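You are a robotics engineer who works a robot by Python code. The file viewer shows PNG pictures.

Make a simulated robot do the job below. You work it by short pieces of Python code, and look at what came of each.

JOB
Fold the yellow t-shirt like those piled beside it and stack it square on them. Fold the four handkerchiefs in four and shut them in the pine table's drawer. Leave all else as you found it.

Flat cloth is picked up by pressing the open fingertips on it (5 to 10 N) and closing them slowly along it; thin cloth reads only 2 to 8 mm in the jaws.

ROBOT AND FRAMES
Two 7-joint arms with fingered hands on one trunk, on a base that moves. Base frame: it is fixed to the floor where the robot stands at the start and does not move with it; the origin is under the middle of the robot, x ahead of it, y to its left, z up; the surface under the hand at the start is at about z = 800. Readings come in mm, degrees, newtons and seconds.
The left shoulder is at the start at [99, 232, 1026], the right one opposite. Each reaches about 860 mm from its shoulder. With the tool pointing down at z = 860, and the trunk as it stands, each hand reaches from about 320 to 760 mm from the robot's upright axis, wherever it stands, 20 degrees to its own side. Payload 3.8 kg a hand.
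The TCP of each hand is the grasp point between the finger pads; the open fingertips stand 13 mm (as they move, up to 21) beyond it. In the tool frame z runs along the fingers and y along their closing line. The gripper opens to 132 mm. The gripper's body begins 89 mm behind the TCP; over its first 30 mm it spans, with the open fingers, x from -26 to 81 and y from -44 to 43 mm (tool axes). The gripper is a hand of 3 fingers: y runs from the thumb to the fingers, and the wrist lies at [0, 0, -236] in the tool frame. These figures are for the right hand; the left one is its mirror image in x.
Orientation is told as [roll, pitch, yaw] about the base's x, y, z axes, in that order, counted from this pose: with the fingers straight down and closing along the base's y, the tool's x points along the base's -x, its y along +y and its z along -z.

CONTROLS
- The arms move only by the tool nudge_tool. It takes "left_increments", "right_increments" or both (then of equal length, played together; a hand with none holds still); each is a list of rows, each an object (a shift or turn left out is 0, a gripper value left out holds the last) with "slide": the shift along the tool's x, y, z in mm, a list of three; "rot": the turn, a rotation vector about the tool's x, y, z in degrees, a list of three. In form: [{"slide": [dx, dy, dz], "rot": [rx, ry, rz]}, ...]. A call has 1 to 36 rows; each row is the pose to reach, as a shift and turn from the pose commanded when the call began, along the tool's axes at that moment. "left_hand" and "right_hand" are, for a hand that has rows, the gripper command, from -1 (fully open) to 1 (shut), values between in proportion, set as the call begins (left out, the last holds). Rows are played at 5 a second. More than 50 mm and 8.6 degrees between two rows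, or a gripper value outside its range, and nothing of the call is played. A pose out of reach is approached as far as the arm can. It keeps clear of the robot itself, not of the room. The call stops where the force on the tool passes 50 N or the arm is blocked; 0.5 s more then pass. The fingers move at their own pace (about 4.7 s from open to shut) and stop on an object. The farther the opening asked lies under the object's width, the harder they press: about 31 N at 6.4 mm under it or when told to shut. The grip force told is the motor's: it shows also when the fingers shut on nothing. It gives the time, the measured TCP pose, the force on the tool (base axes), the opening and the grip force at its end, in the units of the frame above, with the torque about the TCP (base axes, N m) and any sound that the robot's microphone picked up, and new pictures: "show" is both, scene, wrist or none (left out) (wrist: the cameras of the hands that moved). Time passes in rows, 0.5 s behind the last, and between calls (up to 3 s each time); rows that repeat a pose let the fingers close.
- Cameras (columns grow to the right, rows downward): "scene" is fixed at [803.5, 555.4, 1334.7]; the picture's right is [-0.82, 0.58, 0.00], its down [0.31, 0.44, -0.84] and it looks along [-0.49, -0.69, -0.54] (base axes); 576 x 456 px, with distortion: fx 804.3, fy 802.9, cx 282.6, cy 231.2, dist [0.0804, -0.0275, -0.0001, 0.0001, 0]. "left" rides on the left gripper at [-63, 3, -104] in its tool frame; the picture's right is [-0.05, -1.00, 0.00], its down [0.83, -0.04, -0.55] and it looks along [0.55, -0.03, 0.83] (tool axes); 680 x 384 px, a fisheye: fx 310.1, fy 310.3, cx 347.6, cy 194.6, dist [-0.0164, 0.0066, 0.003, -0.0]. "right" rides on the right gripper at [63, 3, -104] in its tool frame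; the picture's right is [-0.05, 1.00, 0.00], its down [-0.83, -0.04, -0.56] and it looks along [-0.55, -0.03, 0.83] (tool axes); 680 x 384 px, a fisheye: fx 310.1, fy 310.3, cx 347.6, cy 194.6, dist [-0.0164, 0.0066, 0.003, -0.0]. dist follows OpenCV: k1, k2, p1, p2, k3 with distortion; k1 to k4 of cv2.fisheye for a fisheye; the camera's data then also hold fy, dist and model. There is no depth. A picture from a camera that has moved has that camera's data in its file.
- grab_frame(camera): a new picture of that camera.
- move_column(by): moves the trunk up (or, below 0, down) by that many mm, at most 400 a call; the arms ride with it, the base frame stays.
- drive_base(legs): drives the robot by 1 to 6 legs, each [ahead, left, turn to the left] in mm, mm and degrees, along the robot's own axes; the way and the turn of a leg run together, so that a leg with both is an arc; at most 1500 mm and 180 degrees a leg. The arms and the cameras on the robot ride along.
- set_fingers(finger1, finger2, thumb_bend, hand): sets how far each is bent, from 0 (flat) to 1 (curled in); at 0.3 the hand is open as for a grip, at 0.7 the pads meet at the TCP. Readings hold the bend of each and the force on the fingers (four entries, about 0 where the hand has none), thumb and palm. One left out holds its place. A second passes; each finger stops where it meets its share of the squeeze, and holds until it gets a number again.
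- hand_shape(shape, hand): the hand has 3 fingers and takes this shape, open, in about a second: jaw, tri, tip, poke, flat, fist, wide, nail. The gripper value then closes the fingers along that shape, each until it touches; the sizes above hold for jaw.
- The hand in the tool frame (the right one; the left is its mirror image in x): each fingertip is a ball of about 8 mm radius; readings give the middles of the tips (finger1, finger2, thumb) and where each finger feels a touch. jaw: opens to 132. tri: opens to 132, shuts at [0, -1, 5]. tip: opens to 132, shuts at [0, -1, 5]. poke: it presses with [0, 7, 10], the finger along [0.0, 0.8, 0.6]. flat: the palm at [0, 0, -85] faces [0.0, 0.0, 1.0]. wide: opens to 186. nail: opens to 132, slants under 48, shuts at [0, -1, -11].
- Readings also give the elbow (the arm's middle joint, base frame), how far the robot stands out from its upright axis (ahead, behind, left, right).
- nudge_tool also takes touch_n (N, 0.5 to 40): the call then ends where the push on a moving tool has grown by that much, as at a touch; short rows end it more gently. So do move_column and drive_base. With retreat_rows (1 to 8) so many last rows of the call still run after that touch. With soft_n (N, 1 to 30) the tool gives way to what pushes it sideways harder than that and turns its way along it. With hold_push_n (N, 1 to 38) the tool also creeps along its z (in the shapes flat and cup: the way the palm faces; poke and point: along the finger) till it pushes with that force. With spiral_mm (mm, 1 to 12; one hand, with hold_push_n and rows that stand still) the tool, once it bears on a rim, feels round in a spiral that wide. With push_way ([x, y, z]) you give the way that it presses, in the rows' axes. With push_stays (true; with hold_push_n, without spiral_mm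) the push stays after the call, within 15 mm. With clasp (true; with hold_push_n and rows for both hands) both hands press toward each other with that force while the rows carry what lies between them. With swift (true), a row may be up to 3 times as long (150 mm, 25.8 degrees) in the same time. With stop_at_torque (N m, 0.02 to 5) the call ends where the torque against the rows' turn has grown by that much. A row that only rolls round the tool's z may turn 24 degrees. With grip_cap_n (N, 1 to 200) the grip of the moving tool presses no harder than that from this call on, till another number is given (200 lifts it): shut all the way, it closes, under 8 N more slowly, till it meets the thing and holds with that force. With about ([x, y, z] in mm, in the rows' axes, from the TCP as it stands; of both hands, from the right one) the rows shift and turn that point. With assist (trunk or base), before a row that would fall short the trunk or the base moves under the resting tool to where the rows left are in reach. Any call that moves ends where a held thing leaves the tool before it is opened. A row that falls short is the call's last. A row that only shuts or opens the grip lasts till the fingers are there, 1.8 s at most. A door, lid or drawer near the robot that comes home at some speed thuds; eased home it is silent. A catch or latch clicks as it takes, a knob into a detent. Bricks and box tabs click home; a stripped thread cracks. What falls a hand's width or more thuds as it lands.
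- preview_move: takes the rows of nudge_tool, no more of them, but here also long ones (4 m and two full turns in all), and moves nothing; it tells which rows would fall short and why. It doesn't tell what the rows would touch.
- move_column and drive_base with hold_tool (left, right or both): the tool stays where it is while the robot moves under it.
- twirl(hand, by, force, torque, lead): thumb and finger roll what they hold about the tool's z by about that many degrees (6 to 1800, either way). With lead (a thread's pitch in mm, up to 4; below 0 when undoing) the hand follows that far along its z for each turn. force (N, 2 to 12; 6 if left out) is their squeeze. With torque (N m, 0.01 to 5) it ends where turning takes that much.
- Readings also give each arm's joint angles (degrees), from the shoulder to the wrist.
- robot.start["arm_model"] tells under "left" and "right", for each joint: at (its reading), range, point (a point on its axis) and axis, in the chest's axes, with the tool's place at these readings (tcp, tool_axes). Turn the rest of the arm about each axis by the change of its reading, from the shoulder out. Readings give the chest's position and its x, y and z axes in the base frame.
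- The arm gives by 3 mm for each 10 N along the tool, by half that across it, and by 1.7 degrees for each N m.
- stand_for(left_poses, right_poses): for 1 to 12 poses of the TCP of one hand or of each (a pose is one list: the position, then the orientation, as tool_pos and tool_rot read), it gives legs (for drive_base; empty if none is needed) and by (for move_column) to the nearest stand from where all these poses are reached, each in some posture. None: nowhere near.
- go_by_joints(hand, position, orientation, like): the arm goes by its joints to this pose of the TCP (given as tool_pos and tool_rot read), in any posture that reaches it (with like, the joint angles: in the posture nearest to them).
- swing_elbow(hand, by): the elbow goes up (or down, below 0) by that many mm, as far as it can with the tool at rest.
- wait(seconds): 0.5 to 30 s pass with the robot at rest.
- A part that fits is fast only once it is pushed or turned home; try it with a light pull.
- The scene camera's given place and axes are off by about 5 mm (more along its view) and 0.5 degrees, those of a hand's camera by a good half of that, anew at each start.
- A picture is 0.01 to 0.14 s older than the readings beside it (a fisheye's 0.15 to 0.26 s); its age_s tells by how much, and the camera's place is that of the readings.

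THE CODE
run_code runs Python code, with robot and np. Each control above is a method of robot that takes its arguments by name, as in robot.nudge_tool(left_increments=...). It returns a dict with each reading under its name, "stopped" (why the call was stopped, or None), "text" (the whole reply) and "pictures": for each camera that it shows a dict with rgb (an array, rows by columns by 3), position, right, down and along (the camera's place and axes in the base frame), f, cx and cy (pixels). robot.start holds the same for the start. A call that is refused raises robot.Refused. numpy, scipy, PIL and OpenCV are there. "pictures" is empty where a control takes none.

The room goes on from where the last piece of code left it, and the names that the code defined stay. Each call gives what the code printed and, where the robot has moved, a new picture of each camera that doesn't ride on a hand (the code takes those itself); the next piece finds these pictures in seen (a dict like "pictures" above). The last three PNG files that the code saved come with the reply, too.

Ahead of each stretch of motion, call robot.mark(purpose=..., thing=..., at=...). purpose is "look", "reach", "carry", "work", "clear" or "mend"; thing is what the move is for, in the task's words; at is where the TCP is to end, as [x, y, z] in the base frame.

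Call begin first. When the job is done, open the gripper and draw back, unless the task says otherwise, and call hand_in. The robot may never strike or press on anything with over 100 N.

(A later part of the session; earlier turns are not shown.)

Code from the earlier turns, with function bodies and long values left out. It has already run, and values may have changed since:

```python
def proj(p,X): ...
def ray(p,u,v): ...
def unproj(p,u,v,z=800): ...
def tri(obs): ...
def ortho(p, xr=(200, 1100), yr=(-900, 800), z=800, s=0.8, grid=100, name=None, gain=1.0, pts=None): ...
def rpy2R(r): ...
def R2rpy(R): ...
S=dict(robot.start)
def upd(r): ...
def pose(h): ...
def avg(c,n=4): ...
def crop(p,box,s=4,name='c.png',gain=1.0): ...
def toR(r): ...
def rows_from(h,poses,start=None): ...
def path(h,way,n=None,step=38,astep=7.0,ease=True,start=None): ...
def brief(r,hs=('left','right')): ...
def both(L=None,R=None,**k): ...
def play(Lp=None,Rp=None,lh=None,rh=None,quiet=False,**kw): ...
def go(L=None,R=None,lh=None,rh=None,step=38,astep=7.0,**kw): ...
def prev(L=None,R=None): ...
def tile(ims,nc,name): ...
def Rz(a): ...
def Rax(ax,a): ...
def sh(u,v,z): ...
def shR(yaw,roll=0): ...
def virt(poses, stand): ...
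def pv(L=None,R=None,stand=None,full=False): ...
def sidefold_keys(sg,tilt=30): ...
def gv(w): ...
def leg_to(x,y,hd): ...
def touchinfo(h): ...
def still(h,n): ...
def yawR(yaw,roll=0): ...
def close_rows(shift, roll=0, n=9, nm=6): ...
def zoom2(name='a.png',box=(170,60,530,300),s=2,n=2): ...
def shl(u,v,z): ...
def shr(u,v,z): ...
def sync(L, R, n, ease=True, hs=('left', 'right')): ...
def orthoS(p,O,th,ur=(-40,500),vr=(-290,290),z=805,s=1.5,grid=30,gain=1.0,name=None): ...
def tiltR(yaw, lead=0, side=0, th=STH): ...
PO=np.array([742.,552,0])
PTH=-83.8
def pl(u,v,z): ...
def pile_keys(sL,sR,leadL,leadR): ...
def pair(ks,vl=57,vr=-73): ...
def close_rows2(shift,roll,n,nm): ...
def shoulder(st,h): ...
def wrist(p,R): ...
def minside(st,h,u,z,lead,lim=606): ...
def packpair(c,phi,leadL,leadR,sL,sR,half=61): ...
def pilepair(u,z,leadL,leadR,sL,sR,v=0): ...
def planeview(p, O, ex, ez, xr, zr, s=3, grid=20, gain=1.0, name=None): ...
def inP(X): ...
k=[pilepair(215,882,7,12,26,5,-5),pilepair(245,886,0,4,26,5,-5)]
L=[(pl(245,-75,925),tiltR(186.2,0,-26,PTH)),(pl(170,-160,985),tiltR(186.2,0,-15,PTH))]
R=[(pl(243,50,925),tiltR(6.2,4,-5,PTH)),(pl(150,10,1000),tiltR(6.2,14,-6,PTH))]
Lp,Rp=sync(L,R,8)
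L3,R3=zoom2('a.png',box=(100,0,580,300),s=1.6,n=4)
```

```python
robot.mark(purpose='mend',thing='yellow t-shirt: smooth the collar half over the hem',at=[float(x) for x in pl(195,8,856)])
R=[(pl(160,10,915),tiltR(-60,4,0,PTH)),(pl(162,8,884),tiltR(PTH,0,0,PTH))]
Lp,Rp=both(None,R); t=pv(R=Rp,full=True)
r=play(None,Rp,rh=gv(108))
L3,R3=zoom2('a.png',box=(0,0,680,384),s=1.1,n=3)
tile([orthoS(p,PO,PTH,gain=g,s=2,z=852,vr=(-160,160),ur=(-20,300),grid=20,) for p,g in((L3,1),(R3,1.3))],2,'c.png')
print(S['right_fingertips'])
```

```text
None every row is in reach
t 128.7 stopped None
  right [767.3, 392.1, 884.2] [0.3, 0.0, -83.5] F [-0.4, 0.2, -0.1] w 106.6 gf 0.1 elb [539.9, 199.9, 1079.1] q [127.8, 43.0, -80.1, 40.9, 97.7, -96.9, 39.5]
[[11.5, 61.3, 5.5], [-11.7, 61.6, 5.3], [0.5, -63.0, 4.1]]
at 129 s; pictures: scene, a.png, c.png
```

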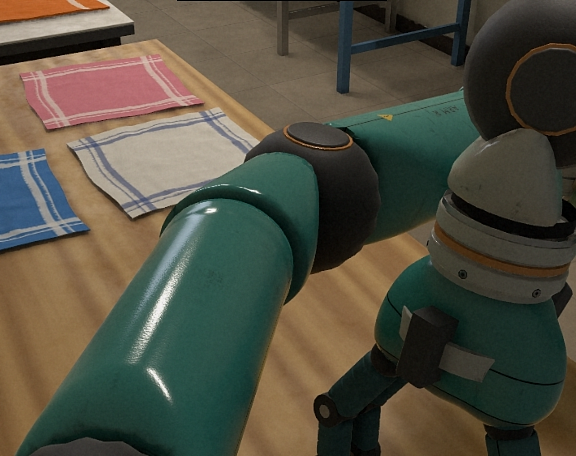

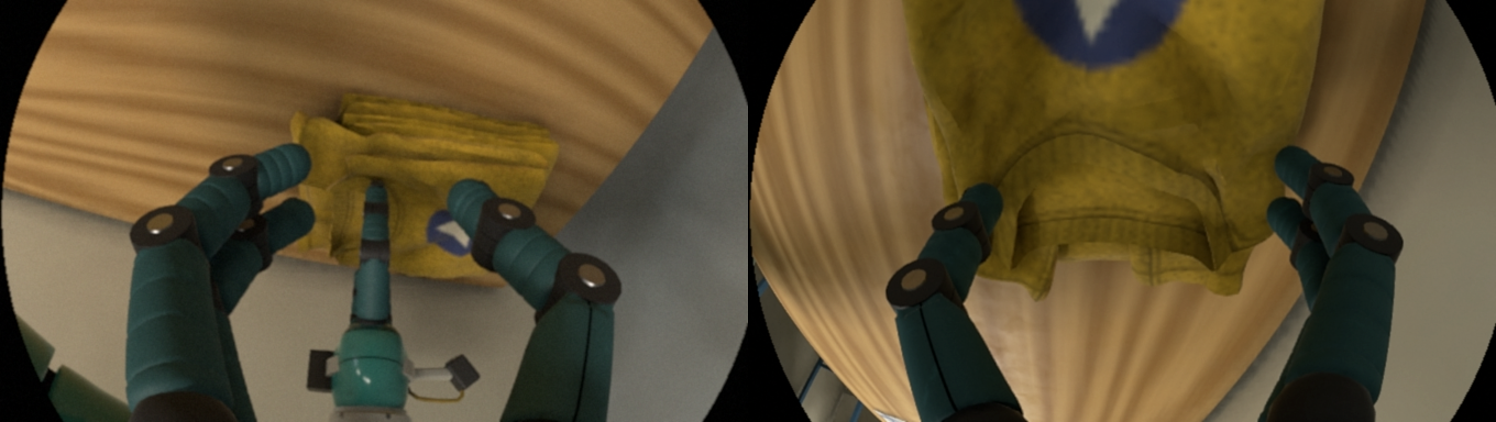

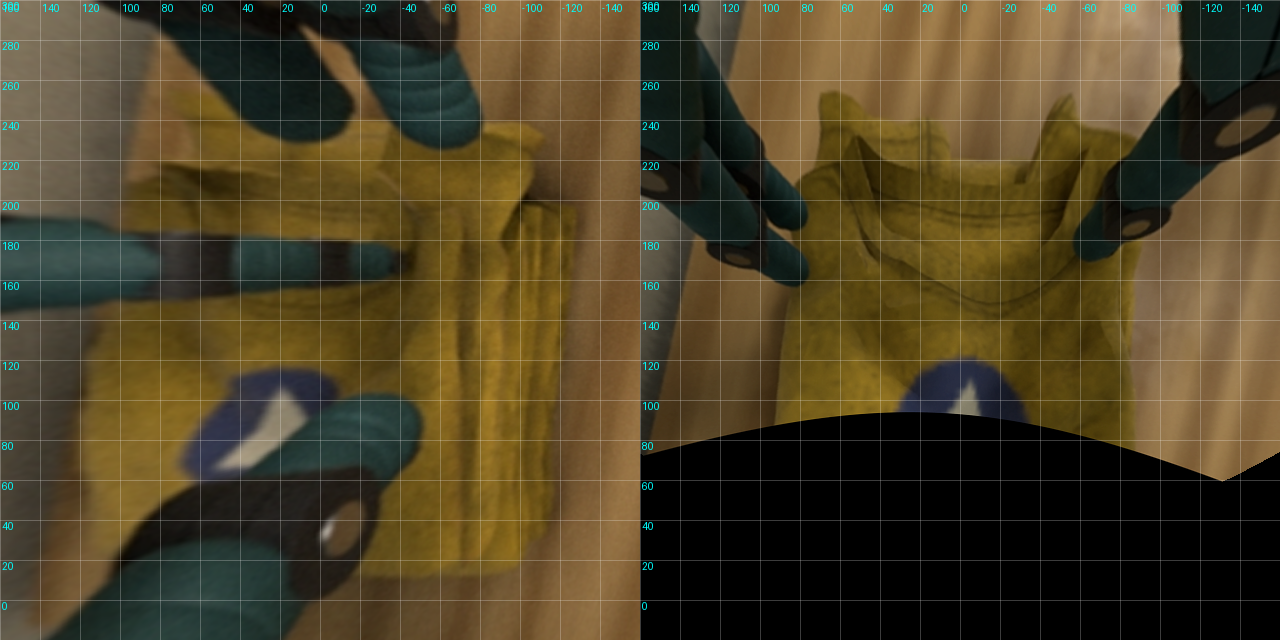

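```python
r=go(R=[(pl(162,3,864),tiltR(PTH,0,0,PTH))],step=12)
r=upd(robot.nudge_tool(right_increments=still('right',4),hold_push_n=2)); brief(r,['right']); touchinfo('right')
rows=[{'slide':[-26*min(1,(i+1)/6),0,0],'rot':[0,0,0]} for i in range(6)]
print(pose('right')[1][:,0],Rz(PTH)@[1,0,0])
r=upd(robot.nudge_tool(right_increments=rows,hold_push_n=2)); brief(r,['right']); touchinfo('right')
L3,R3=zoom2('a.png',box=(0,0,680,384),s=1.1,n=3)
tile([orthoS(p,PO,PTH,gain=g,s=2,z=848,vr=(-160,160),ur=(-20,300),grid=20,) for p,g in((L3,1),(R3,1.3))],2,'c.png')
```

```text
t 129.4 stopped None
  right [761.9, 391.2, 864.7] [-0.1, 0.3, -84.1] F [0.1, 0.3, 0.5] w 106.6 gf 0.0 elb [543.0, 189.0, 1074.1] q [126.8, 44.8, -82.6, 45.2, 100.1, -94.2, 42.1]
t 130.6 stopped None
  right [762.2, 391.3, 862.6] [-0.1, 0.3, -84.0] F [0.0, 0.2, 0.7] w 108.2 gf 0.1 elb [543.0, 189.2, 1072.2] q [126.6, 44.8, -82.5, 45.3, 100.0, -94.0, 42.1]
   right ff [0.0, 0.0, 0.0, 0.0, 0.0, 0.0] tips [[12.2, 61.6, 5.1], [-11.7, 61.6, 5.3], [0.5, -64.1, 4.5]] M [0.0, -0.06, 0.01]
[-0.10452703  0.99450826  0.00523596] [ 0.10799936 -0.99415096  0.        ]
t 132.4 stopped None
  right [764.8, 366.0, 859.5] [-0.2, 0.3, -84.0] F [-0.1, 0.6, 0.8] w 107.9 gf 0.1 elb [545.9, 163.0, 1071.1] q [125.4, 49.2, -81.9, 49.9, 99.7, -93.7, 42.2]
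   right ff [0.0, 0.1, 0.0, 0.0, 0.0, 0.1] tips [[11.8, 63.1, 5.0], [-11.7, 61.6, 5.3], [-0.3, -63.2, 4.6]] M [0.02, 0.0, 0.01]
at 132 s; pictures: scene, a.png, c.png
```

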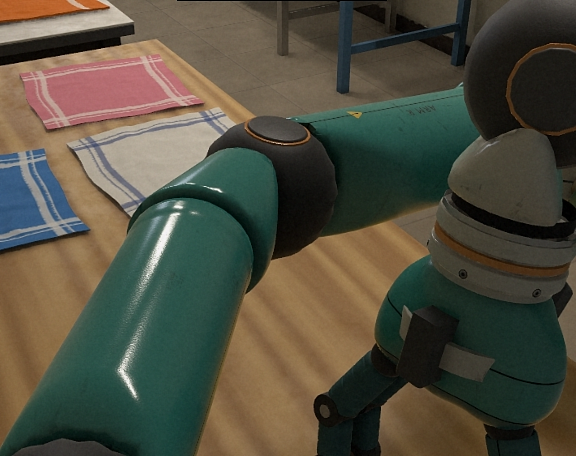

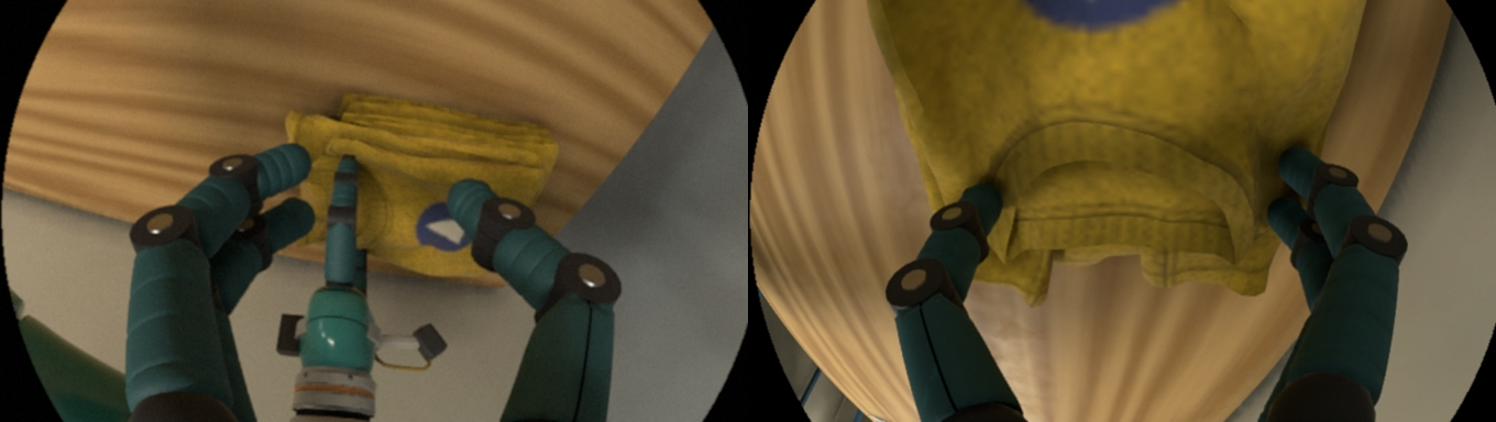

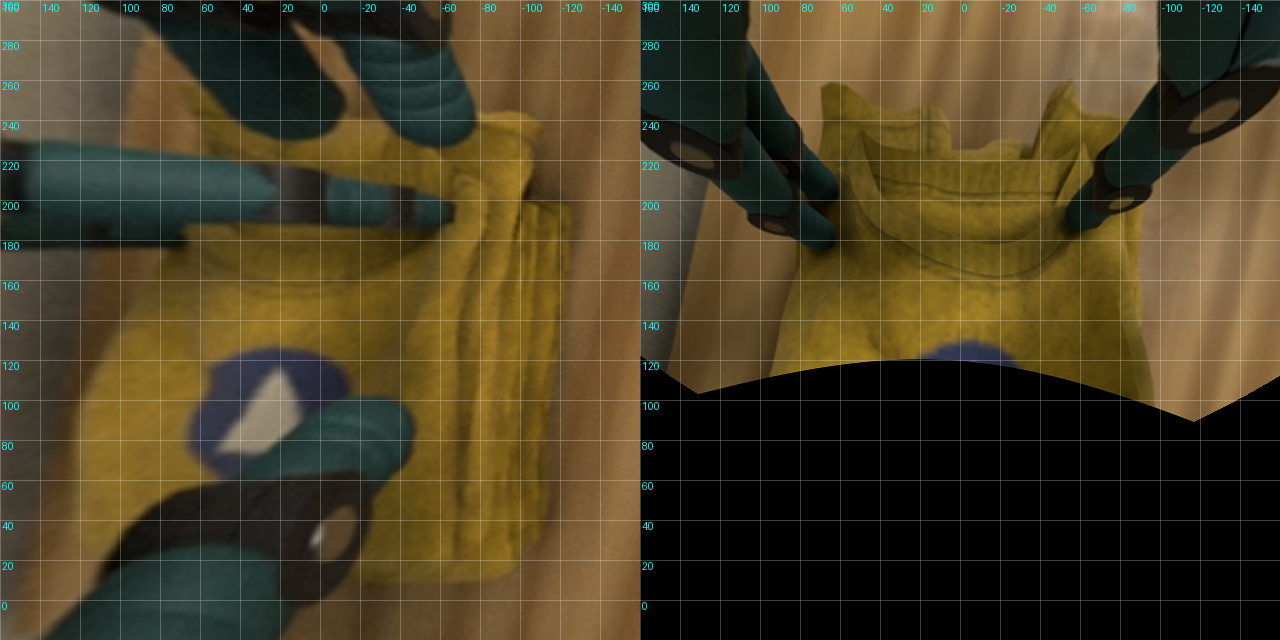

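```python
rows=[{'slide':[-15*min(1,(i+1)/4),0,1.5*min(1,(i+1)/2)],'rot':[0,0,0]} for i in range(4)]
r=upd(robot.nudge_tool(right_increments=rows)); brief(r,['right'])
robot.mark(purpose='clear',thing='yellow t-shirt on the pile',at=[float(x) for x in pl(60,0,985)])
R=[(pl(203,3,905),tiltR(PTH,0,0,PTH)),(pl(60,0,985),tiltR(PTH,14,-14,PTH))]
Lp,Rp=both(None,R); t=pv(R=Rp,full=True)
r=play(None,Rp)
L3,R3=zoom2('a.png',box=(100,0,580,340),s=1.6,n=4)
tile([orthoS(p,PO,PTH,gain=g,s=2,z=850,vr=(-160,160),ur=(-40,300),grid=20,) for p,g in((L3,1),(R3,1.3))],2,'c.png')
print(inP(R3['position']))
```

```text
t 133.7 stopped None
  right [766.3, 350.7, 858.3] [-0.1, 0.3, -84.0] F [-0.1, 0.3, 0.4] w 107.3 gf 0.1 elb [546.9, 147.9, 1071.2] q [124.6, 51.8, -81.5, 52.4, 99.5, -93.6, 42.1]
None every row is in reach
t 135.8 stopped None
  right [748.7, 492.8, 983.9] [14.0, 13.7, -83.8] F [-0.1, 0.0, -0.2] w 108.2 gf 0.1 elb [527.9, 200.1, 1125.1] q [136.2, 44.0, -77.3, 52.4, 98.2, -85.6, 54.9]
[  24.  -22. 1099.]
at 136 s; pictures: scene, a.png, c.png
```

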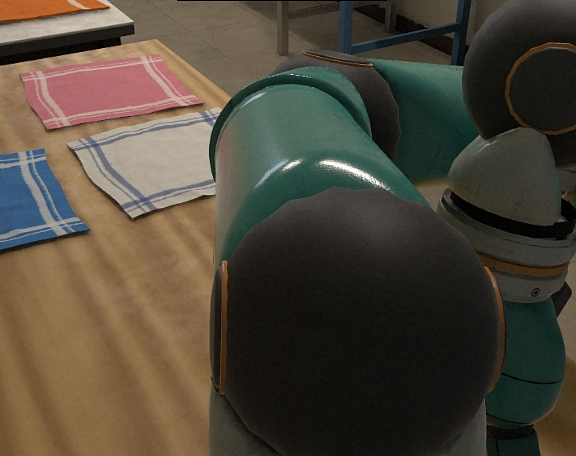

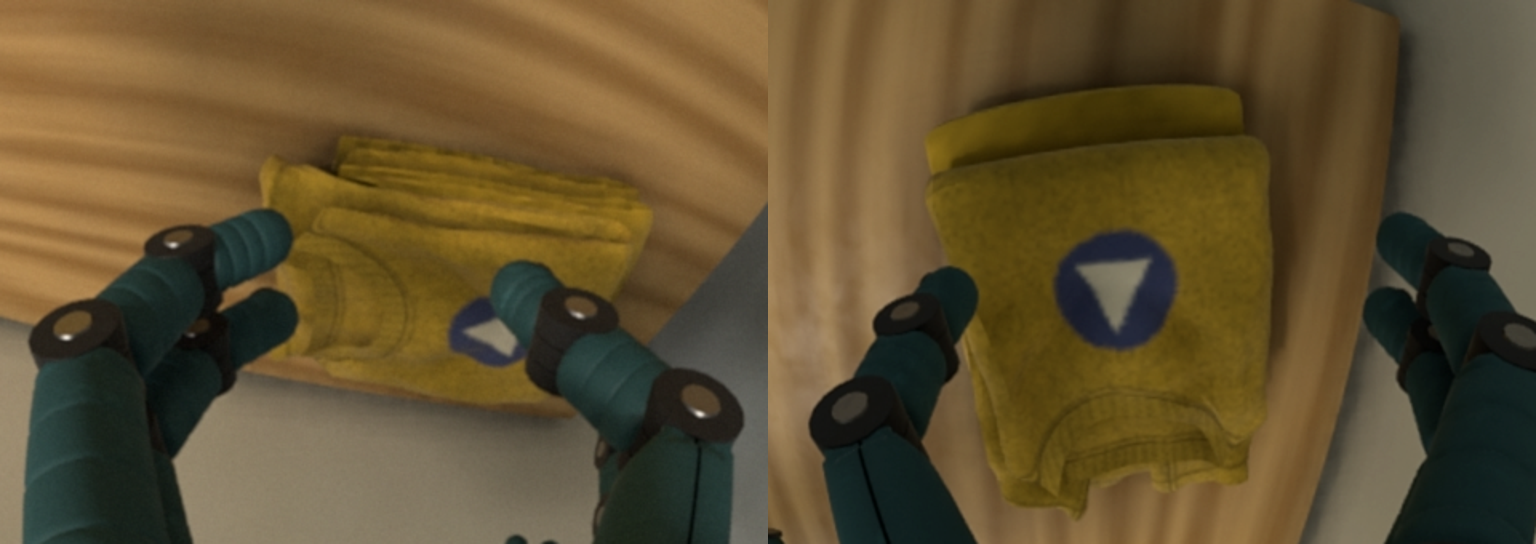

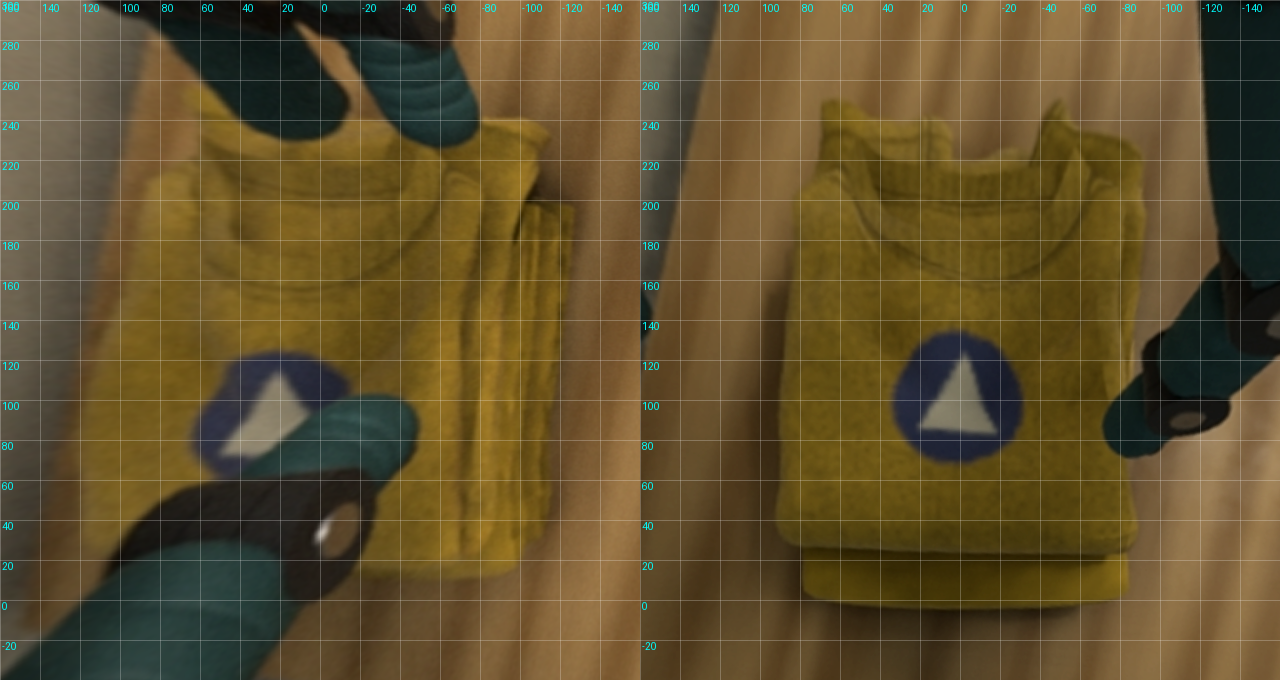

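```python
robot.mark(purpose='mend',thing='yellow t-shirt: draw it flush with the pile',at=[float(x) for x in pl(32,2,858)])
RR=tiltR(6.2,-3,-12,PTH)
R=[(pl(40,2,915),tiltR(-10,2,-12,PTH)),(pl(33,2,872),RR)]
Lp,Rp=both(None,R); t=pv(R=Rp+[(pl(5,2,860),tiltR(6.2,0,-14,PTH))],full=True)
r=play(None,Rp,rh=gv(40))
r=upd(robot.nudge_tool(right_increments=still('right',8),hold_push_n=3)); brief(r,['right']); touchinfo('right')
L3,R3=zoom2('a.png',box=(100,0,580,340),s=1.6,n=2)
```

```text
None right hand would fall short: row 6, 7, 8, 9, 10, 11, 12, 13, 14, 15 (row 6: the arm would meet the other arm; short by 3.0 mm and 3.0 degrees; the last pose is in reach with the trunk moved by 50.0 mm; with assist the robot looks for a place from which the rows are in reach)
t 137.5 stopped None
  right [748.4, 500.6, 965.1] [13.8, 0.6, -49.9] F [-0.4, 0.0, 0.0] w 40.3 gf 0.1 elb [520.0, 242.1, 1116.1] q [135.8, 36.3, -76.7, 41.0, 95.5, -91.0, 15.1]
t 139.4 stopped None
  right [749.9, 501.8, 956.1] [14.0, 0.8, -49.9] F [-0.4, -0.1, 0.0] w 39.1 gf 0.0 elb [522.0, 241.0, 1111.2] q [134.8, 36.5, -76.5, 41.7, 95.2, -90.1, 15.5]
   right ff [0.0, 0.1, 0.0, 0.0, 0.0, 0.0] tips [[11.9, 28.0, 5.7], [-12.0, 27.9, 6.2], [0.4, -28.8, 4.5]] M [0.03, -0.07, -0.01]
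at 139 s; pictures: scene, a.png
```

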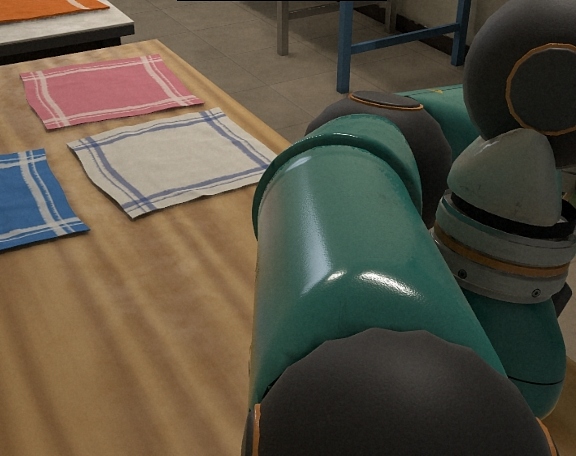

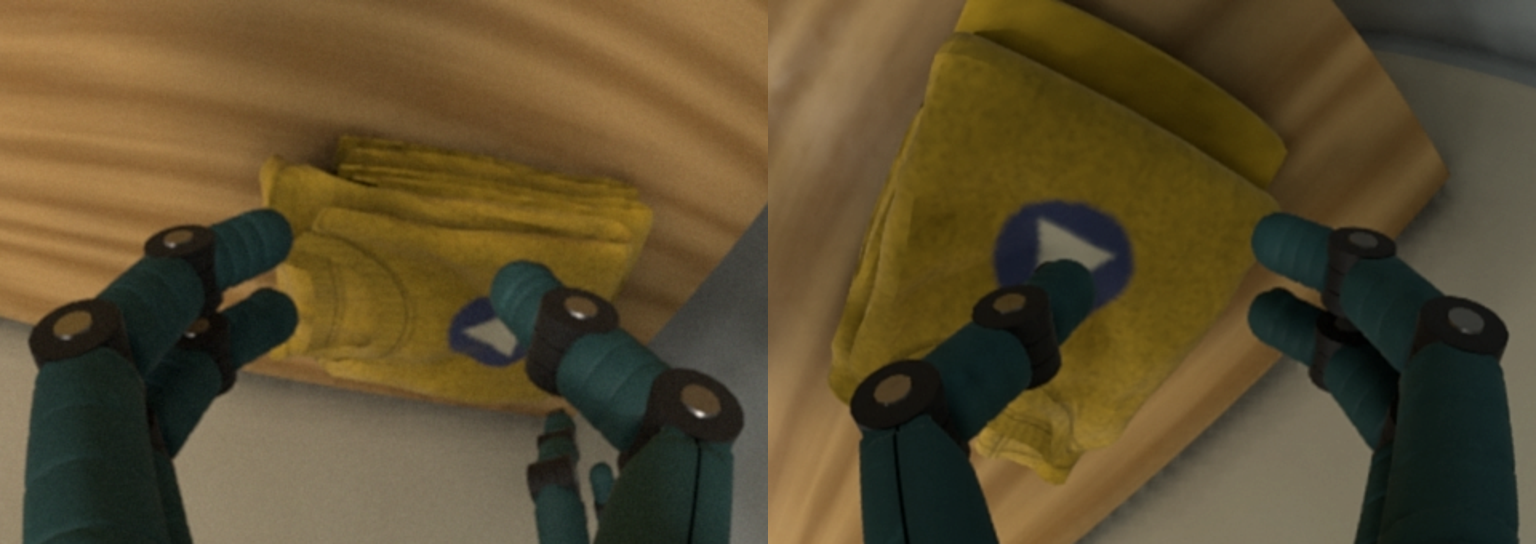

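```python
class Short(Exception): pass
def splay(Lp=None,Rp=None,force=False,**kw):
    a={}
    if Lp: a['left_increments']=rows_from('left',Lp)
    if Rp: a['right_increments']=rows_from('right',Rp)
    t=robot.preview_move(**a)['text']
    if 'every row' not in t:
        print('\n'.join(l for l in t.split('\n') if 'fingertips at' not in l))
        if not force: raise Short()
    r=play(Lp,Rp,**kw)
    if r['stopped']: print('STOPPED',r['stopped'])
    return r
def sgo(L=None,R=None,n=None,step=38,astep=7.0,**kw):
    if L and R and len(L)==len(R):
        Lp,Rp=sync(L,R,n)
    else:
        Lp,Rp=both(L,R,step=step,astep=astep) if n is None else ((path('left',L,n=n) if L else None),(path('right',R,n=n) if R else None))
    return splay(Lp,Rp,**kw)
L=[((540,355,975),tiltR(172,0,-14,PTH)),((490,370,960),tiltR(150,0,-12,PTH))]
R=[(pl(42,2,925),tiltR(-28,6,-11,PTH)),(pl(33,2,872),RR)]
r=sgo(L,R,n=12)
r=upd(robot.nudge_tool(right_increments=still('right',8),hold_push_n=3)); brief(r,['right']); touchinfo('right')
L3,R3=zoom2('a.png',box=(100,0,580,340),s=1.6,n=2)
```

```text
right hand would fall short: row 8, 9, 10, 11 (row 8: the arm would meet the other arm; short by 10.0 mm and 7.0 degrees; no clear posture reaches the last pose from here; it does with the base 100.0 mm ahead and 0.0 to the left; it does with the tool turned by [2.0, -15.0, 1.0] degrees about the base axes; with assist the robot looks for a place from which the rows are in reach)
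Traceback (most recent call last):
  File "code48", line 22, in <module>
    r=sgo(L,R,n=12)
  File "code48", line 19, in sgo
    return splay(Lp,Rp,**kw)
  File "code48", line 10, in splay
    if not force: raise Short()
                  ^^^^^^^^^^^^^
Short
at 139 s; pictures: scene
```

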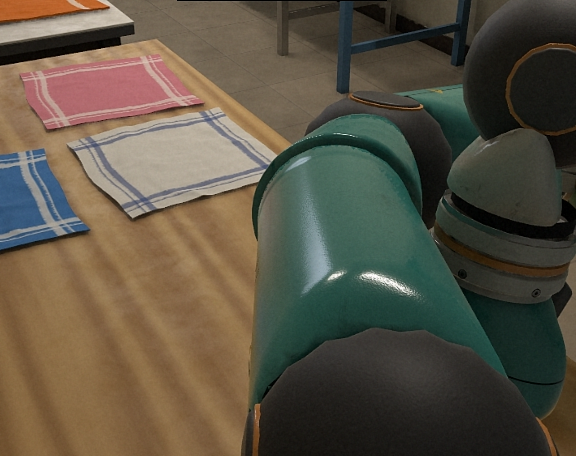

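```python
L=[((520,385,975),tiltR(172,0,-12,PTH)),((440,425,965),tiltR(150,0,-8,PTH))]
R=[(pl(42,2,925),tiltR(-28,6,-11,PTH)),(pl(33,2,872),RR)]
r=sgo(L,R,n=12)
r=upd(robot.nudge_tool(right_increments=still('right',8),hold_push_n=3)); brief(r,['right']); touchinfo('right')
L3,R3=zoom2('a.png',box=(100,0,580,340),s=1.6,n=2)
```

```text
t 142.2 stopped None
  left [439.8, 425.1, 966.0] [-4.6, 6.2, 149.6] F [0.0, 0.2, -0.2] w 48.7 gf 0.0 elb [319.0, 706.9, 1188.0] q [148.6, 43.4, -77.8, 107.8, -67.1, 88.6, 137.5]
  right [747.6, 519.4, 871.7] [-2.9, -11.7, 6.8] F [0.0, -0.2, 0.2] w 39.1 gf 0.0 elb [507.1, 298.0, 1071.9] q [130.9, 24.8, -82.3, 32.1, 89.3, -89.5, -41.3]
t 144.3 stopped None
  right [750.0, 519.7, 862.9] [-2.9, -11.7, 6.7] F [-0.5, 0.1, 0.2] w 39.1 gf 0.0 elb [506.0, 301.1, 1066.0] q [130.2, 24.1, -82.2, 30.8, 88.9, -88.7, -41.9]
   right ff [0.0, 0.1, 0.0, 0.0, 0.0, 0.0] tips [[11.9, 28.0, 5.7], [-12.0, 27.9, 6.2], [0.4, -28.8, 4.5]] M [-0.03, -0.04, 0.0]
at 144 s; pictures: scene, a.png
```

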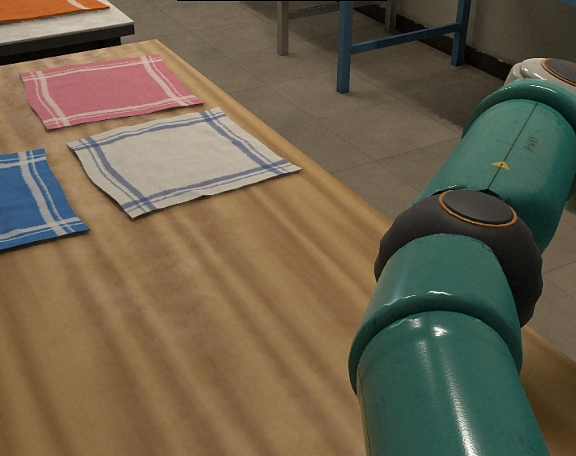

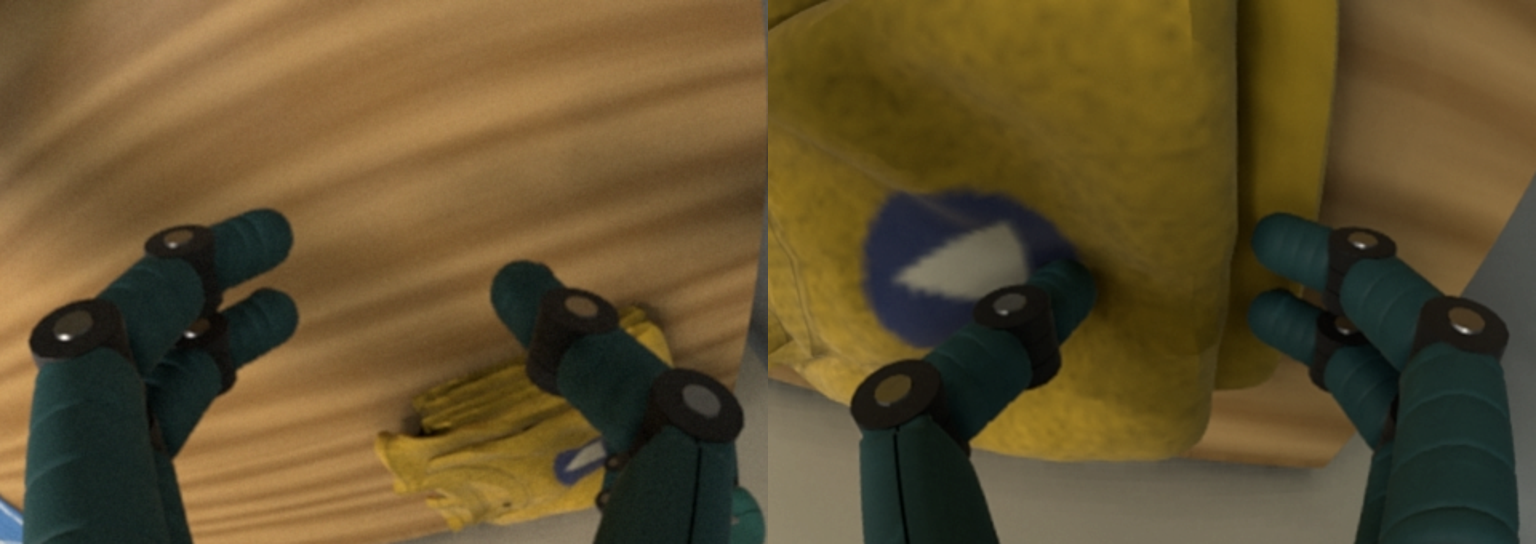

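```python
p0,_=pose('right'); q=inP(p0); print(q)
r=sgo(R=[(pl(q[0]+1,q[1],858.5),RR)],n=2,quiet=True)
Rp=[(pl(q[0]+1+15*min(1,(i+1)/6),q[1],858.5),RR) for i in range(9)]
r=splay(None,Rp,rh=1,grip_cap_n=10)
Rp=path('right',[(pl(q[0]+6,q[1],862),tiltR(6.2,0,-13,PTH)),(pl(q[0]-11,q[1],861),tiltR(6.2,2,-14,PTH))],n=6)
r=splay(None,Rp)
L3,R3=zoom2('a.png',box=(100,0,580,384),s=1.6,n=2)
tile([orthoS(p,PO,PTH,gain=g,s=2,z=848,vr=(-160,160),ur=(-40,300),grid=20,) for p,g in((L3,1),(R3,1.3))],2,'c.png')
```

```text
[ 33.   4. 863.]
t 147.6 stopped None
  right [751.4, 503.8, 858.2] [-3.3, -12.1, 6.8] F [-0.2, 0.6, 0.7] w 0.0 gf 9.9 elb [519.1, 274.9, 1067.1] q [129.0, 29.2, -82.1, 39.5, 88.1, -88.4, -38.4]
t 149.7 stopped None
  right [748.2, 529.7, 860.8] [2.4, -14.0, 5.9] F [-0.1, -0.5, 0.4] w 0.0 gf 10.2 elb [521.9, 270.1, 1064.9] q [128.3, 29.9, -79.8, 42.7, 87.6, -84.0, -35.3]
at 150 s; pictures: scene, a.png, c.png
```

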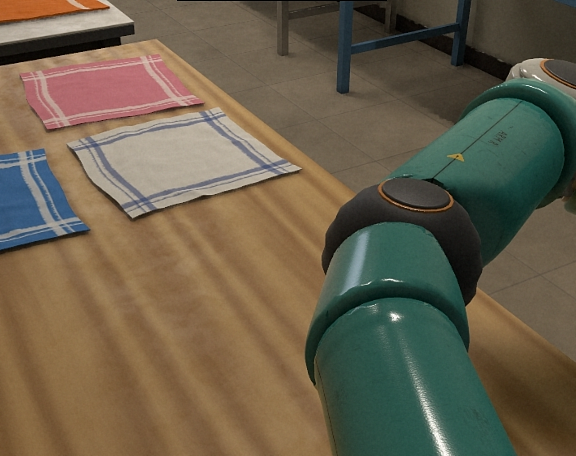

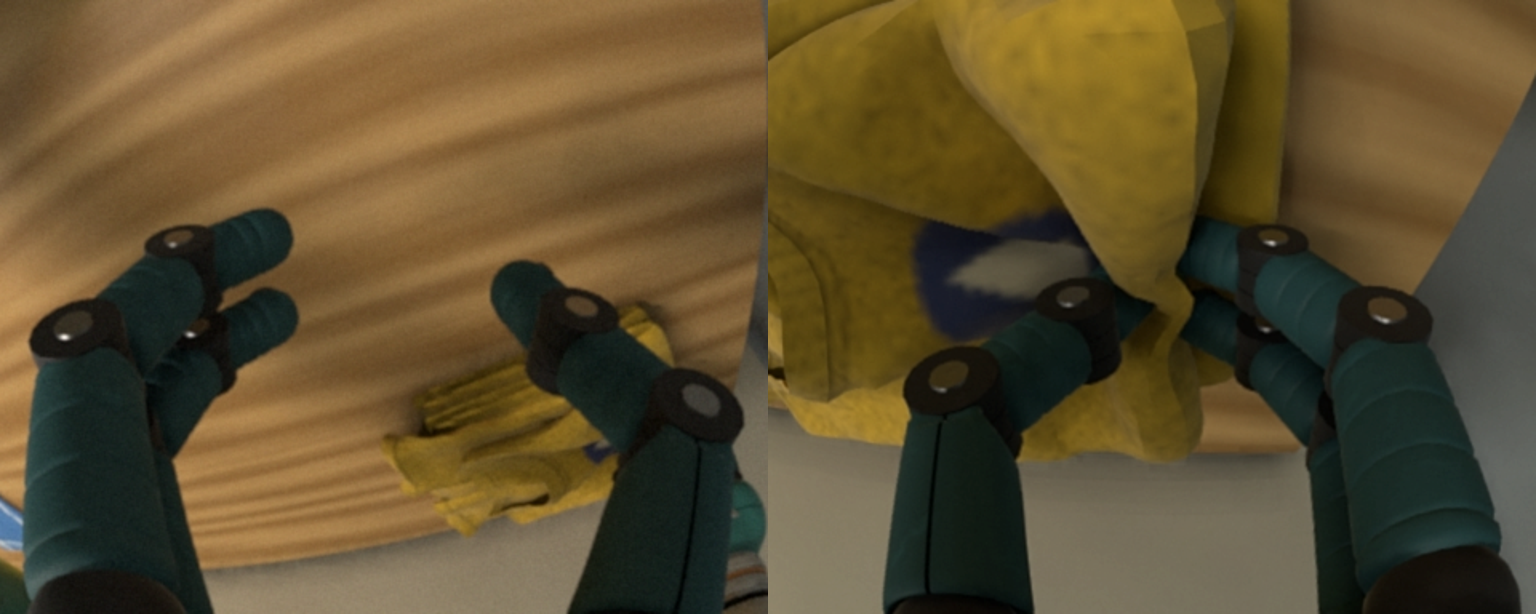

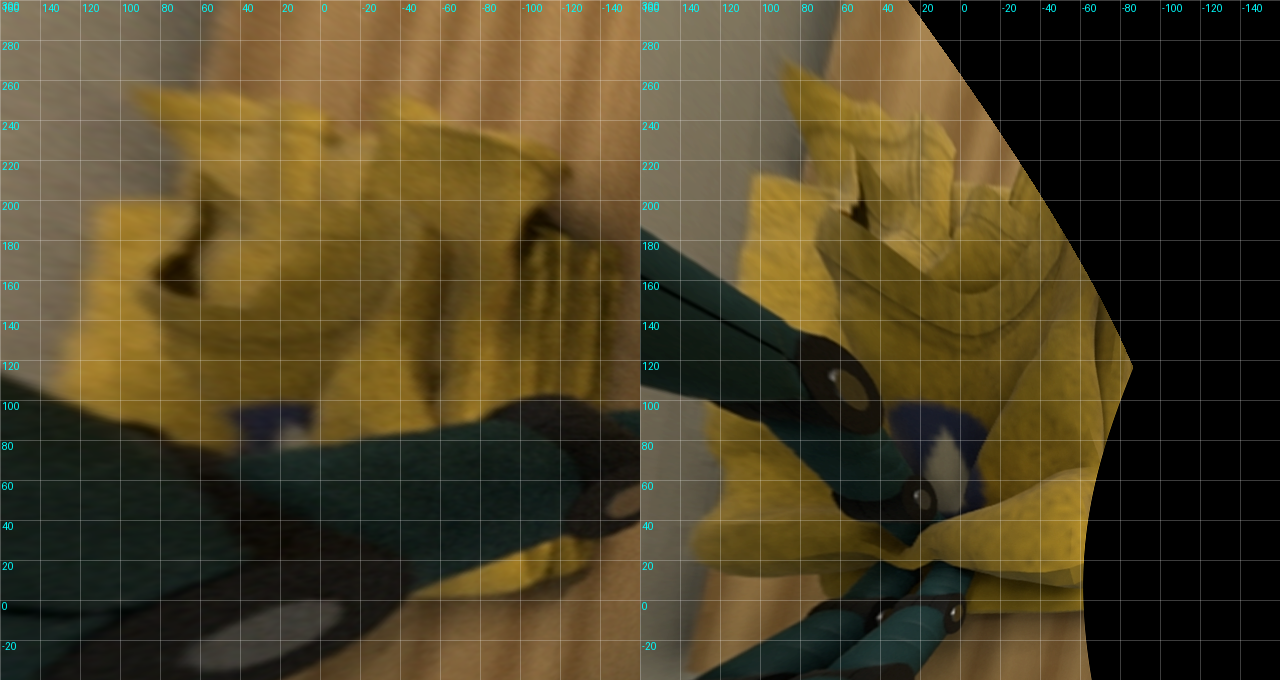

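```python
Rp=path('right',[(pl(0,4,860),tiltR(6.2,5,-16,PTH))],n=5)
r=splay(None,Rp)
L3,R3=zoom2('a.png',box=(100,0,580,384),s=1.6,n=3)
tile([orthoS(p,PO,PTH,gain=g,s=2,z=845,vr=(-160,160),ur=(-40,300),grid=20,) for p,g in((L3,1),(R3,1.3))],2,'c.png')
```

```text
t 151.2 stopped None
  right [746.0, 552.4, 860.3] [5.3, -16.0, 4.5] F [-0.2, -0.7, 0.0] w 0.0 gf 9.6 elb [518.8, 276.9, 1061.9] q [128.1, 28.5, -79.0, 42.9, 86.3, -81.0, -32.5]
at 151 s; pictures: scene, a.png, c.png
```

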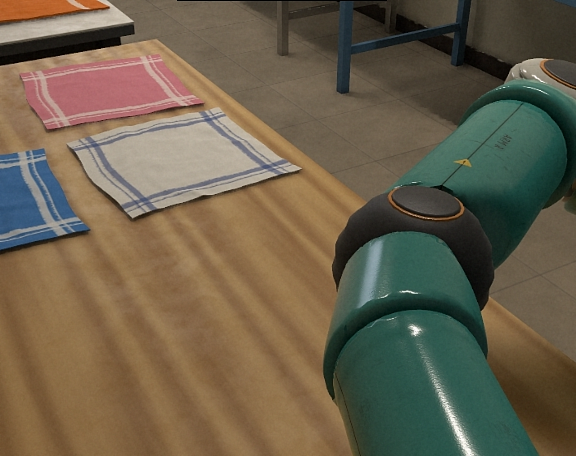

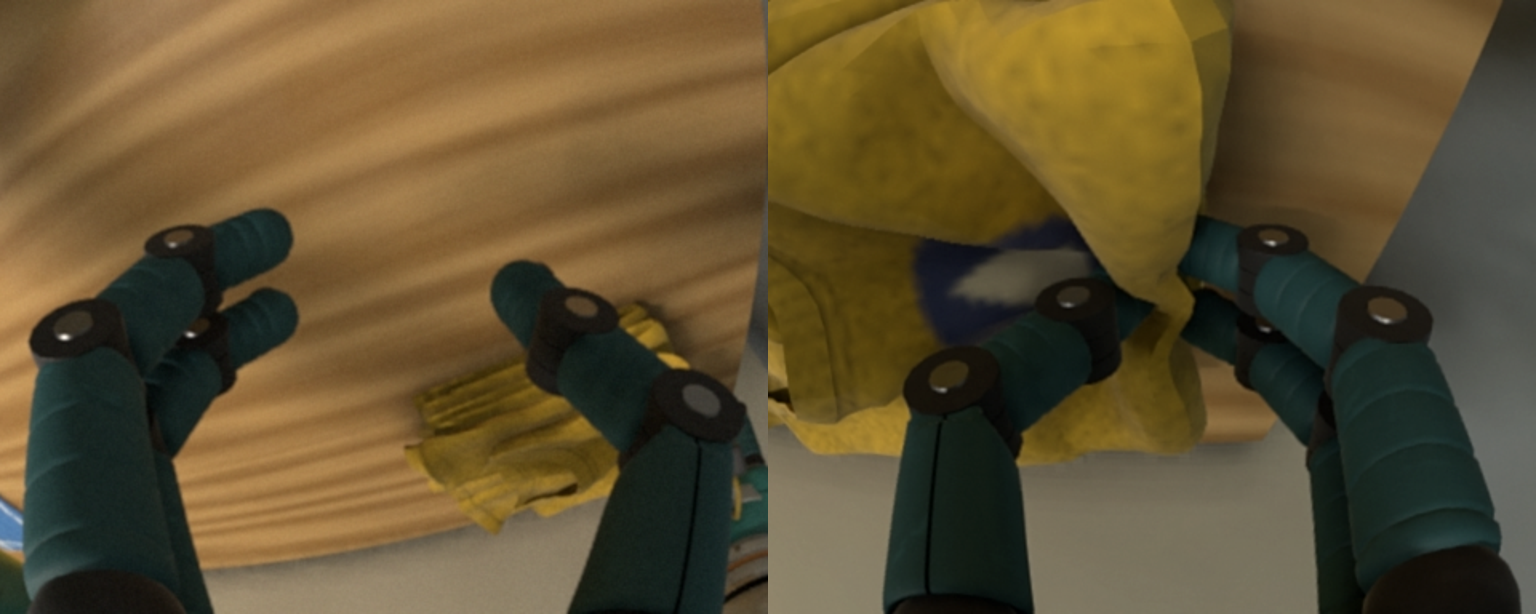

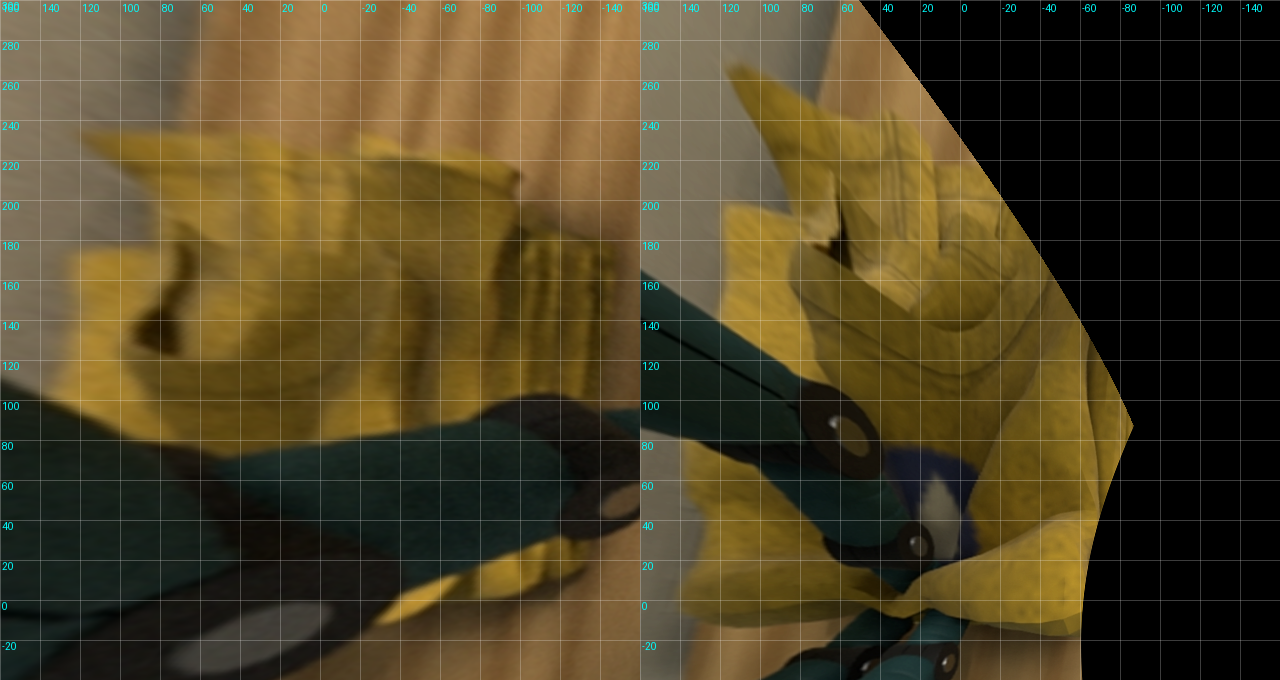

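```python
r=sgo(R=[(pl(-5,4,860),tiltR(6.2,6,-17,PTH))],n=2,quiet=True)
r=splay(None,path('right',[(pl(-12,4,868),tiltR(6.2,7,-17,PTH))],n=5),rh=gv(30),quiet=True)
r=sgo(R=[(pl(-5,4,910),tiltR(-10,12,-17,PTH)),(pl(60,0,965),tiltR(PTH,12,-12,PTH))],rh=gv(108))
L3,R3=zoom2('a.png',box=(100,0,580,384),s=1.6,n=3)
tile([orthoS(p,PO,PTH,gain=g,s=2,z=850,vr=(-160,160),ur=(-40,300),grid=20,) for p,g in((L3,1),(R3,1.3))],2,'c.png')
```

```text
t 156.5 stopped None
  right [747.8, 493.0, 965.1] [11.7, 11.9, -84.0] F [-0.4, 0.2, 0.0] w 107.9 gf 0.0 elb [531.1, 211.8, 1108.0] q [133.0, 41.5, -72.5, 49.4, 94.1, -89.1, 53.5]
at 156 s; pictures: scene, a.png, c.png
```

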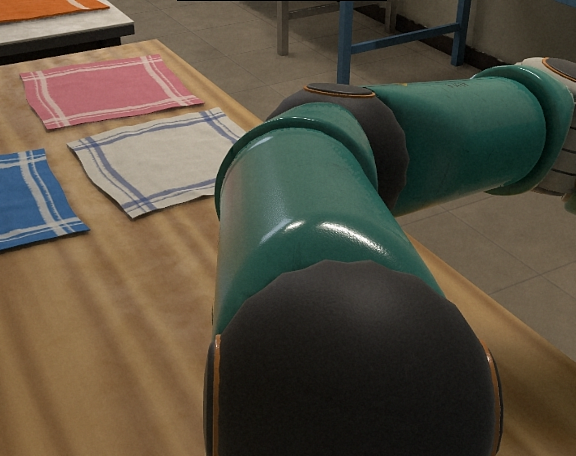

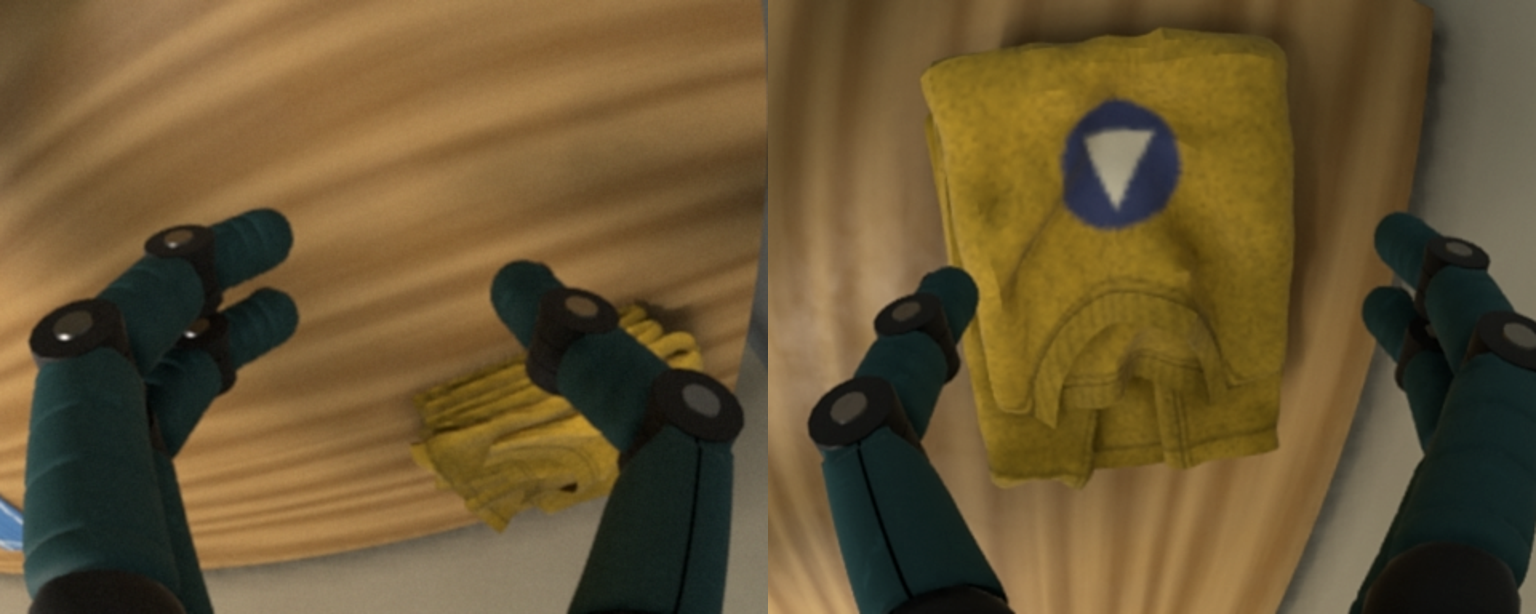

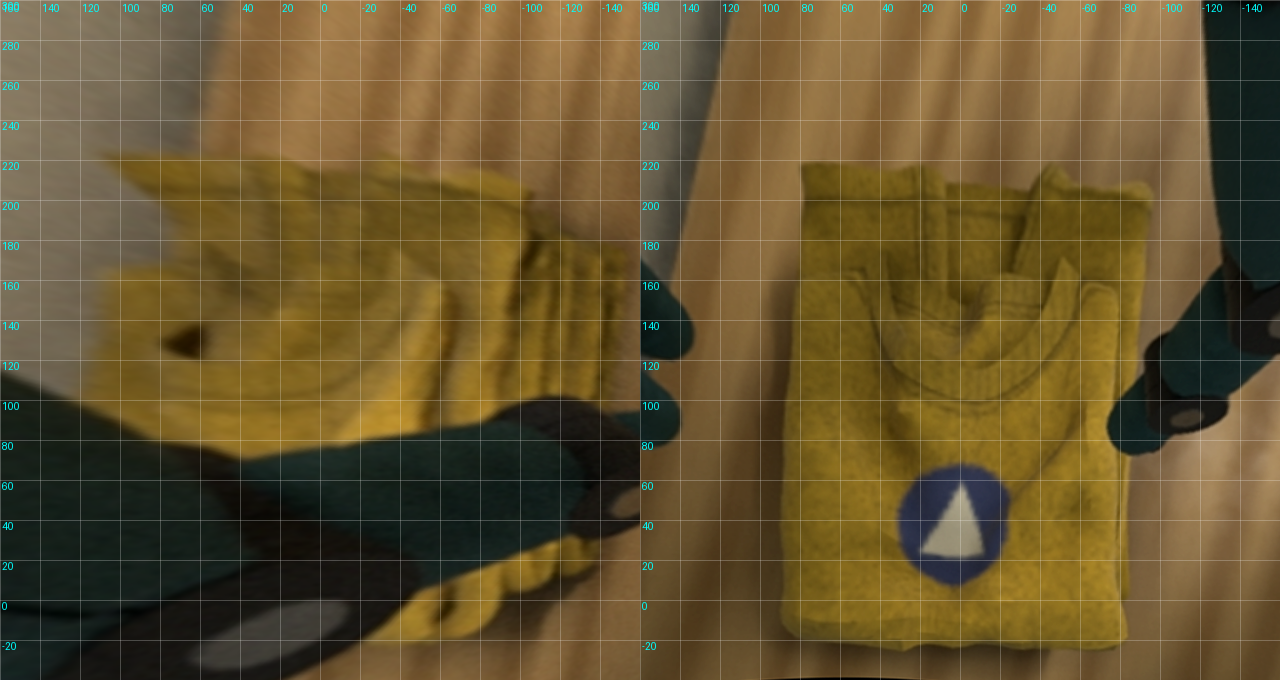

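```python
robot.mark(purpose='mend',thing='yellow t-shirt: lay the collar level with the hem',at=[float(x) for x in pl(188,3,866)])
def pp(u,zl,zr,leadL,leadR,sL=22,sR=3,vl=-57,vr=63):
    return (pl(u,vl,zl),tiltR(186.2,leadL,-sL,PTH)),(pl(u,vr,zr),tiltR(6.2,leadR,-sR,PTH))
a=pp(150,900,900,2,2)
L=[((560,400,950),tiltR(172,0,-16,PTH)),a[0]]
R=[(pl(125,55,935),tiltR(-30,6,-5,PTH)),a[1]]
r=sgo(L,R,n=16,lh=gv(36),rh=gv(36))
L3,R3=zoom2('a.png',box=(100,0,580,384),s=1.6,n=3)
tile([orthoS(p,PO,PTH,gain=g,s=2,z=853,vr=(-160,160),ur=(-40,300),grid=20,) for p,g in((L3,1),(R3,1.3))],2,'c.png')
planeview(L3,pl(0,-80,0),Rz(PTH)@[1,0,0],[0,0,1],(-60,280),(780,930),s=4,gain=1.3,name='b.png')
```

```text
left hand would fall short: row 16 (row 16: the arm would meet the other arm; short by 7.0 mm and 1.0 degrees; the last pose is in reach with the trunk moved by 50.0 mm; with assist the robot looks for a place from which the rows are in reach)
right hand would fall short: row 7, 8, 9, 10, 11, 12, 13, 14, 15, 16 (row 7: the arm is stretched; short by 11.0 mm and 7.0 degrees; no clear posture reaches the last pose from here; it does with the base 100.0 mm ahead and 0.0 to the left; it does with the tool turned by [23.0, -19.0, 0.0] degrees about the base axes; with assist the robot looks for a place from which the rows are in reach)
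Traceback (most recent call last):
  File "code53", line 8, in <module>
    r=sgo(L,R,n=16,lh=gv(36),rh=gv(36))
  File "code48", line 19, in sgo
    return splay(Lp,Rp,**kw)
  File "code48", line 10, in splay
    if not force: raise Short()
                  ^^^^^^^^^^^^^
Short
at 156 s; pictures: scene
```

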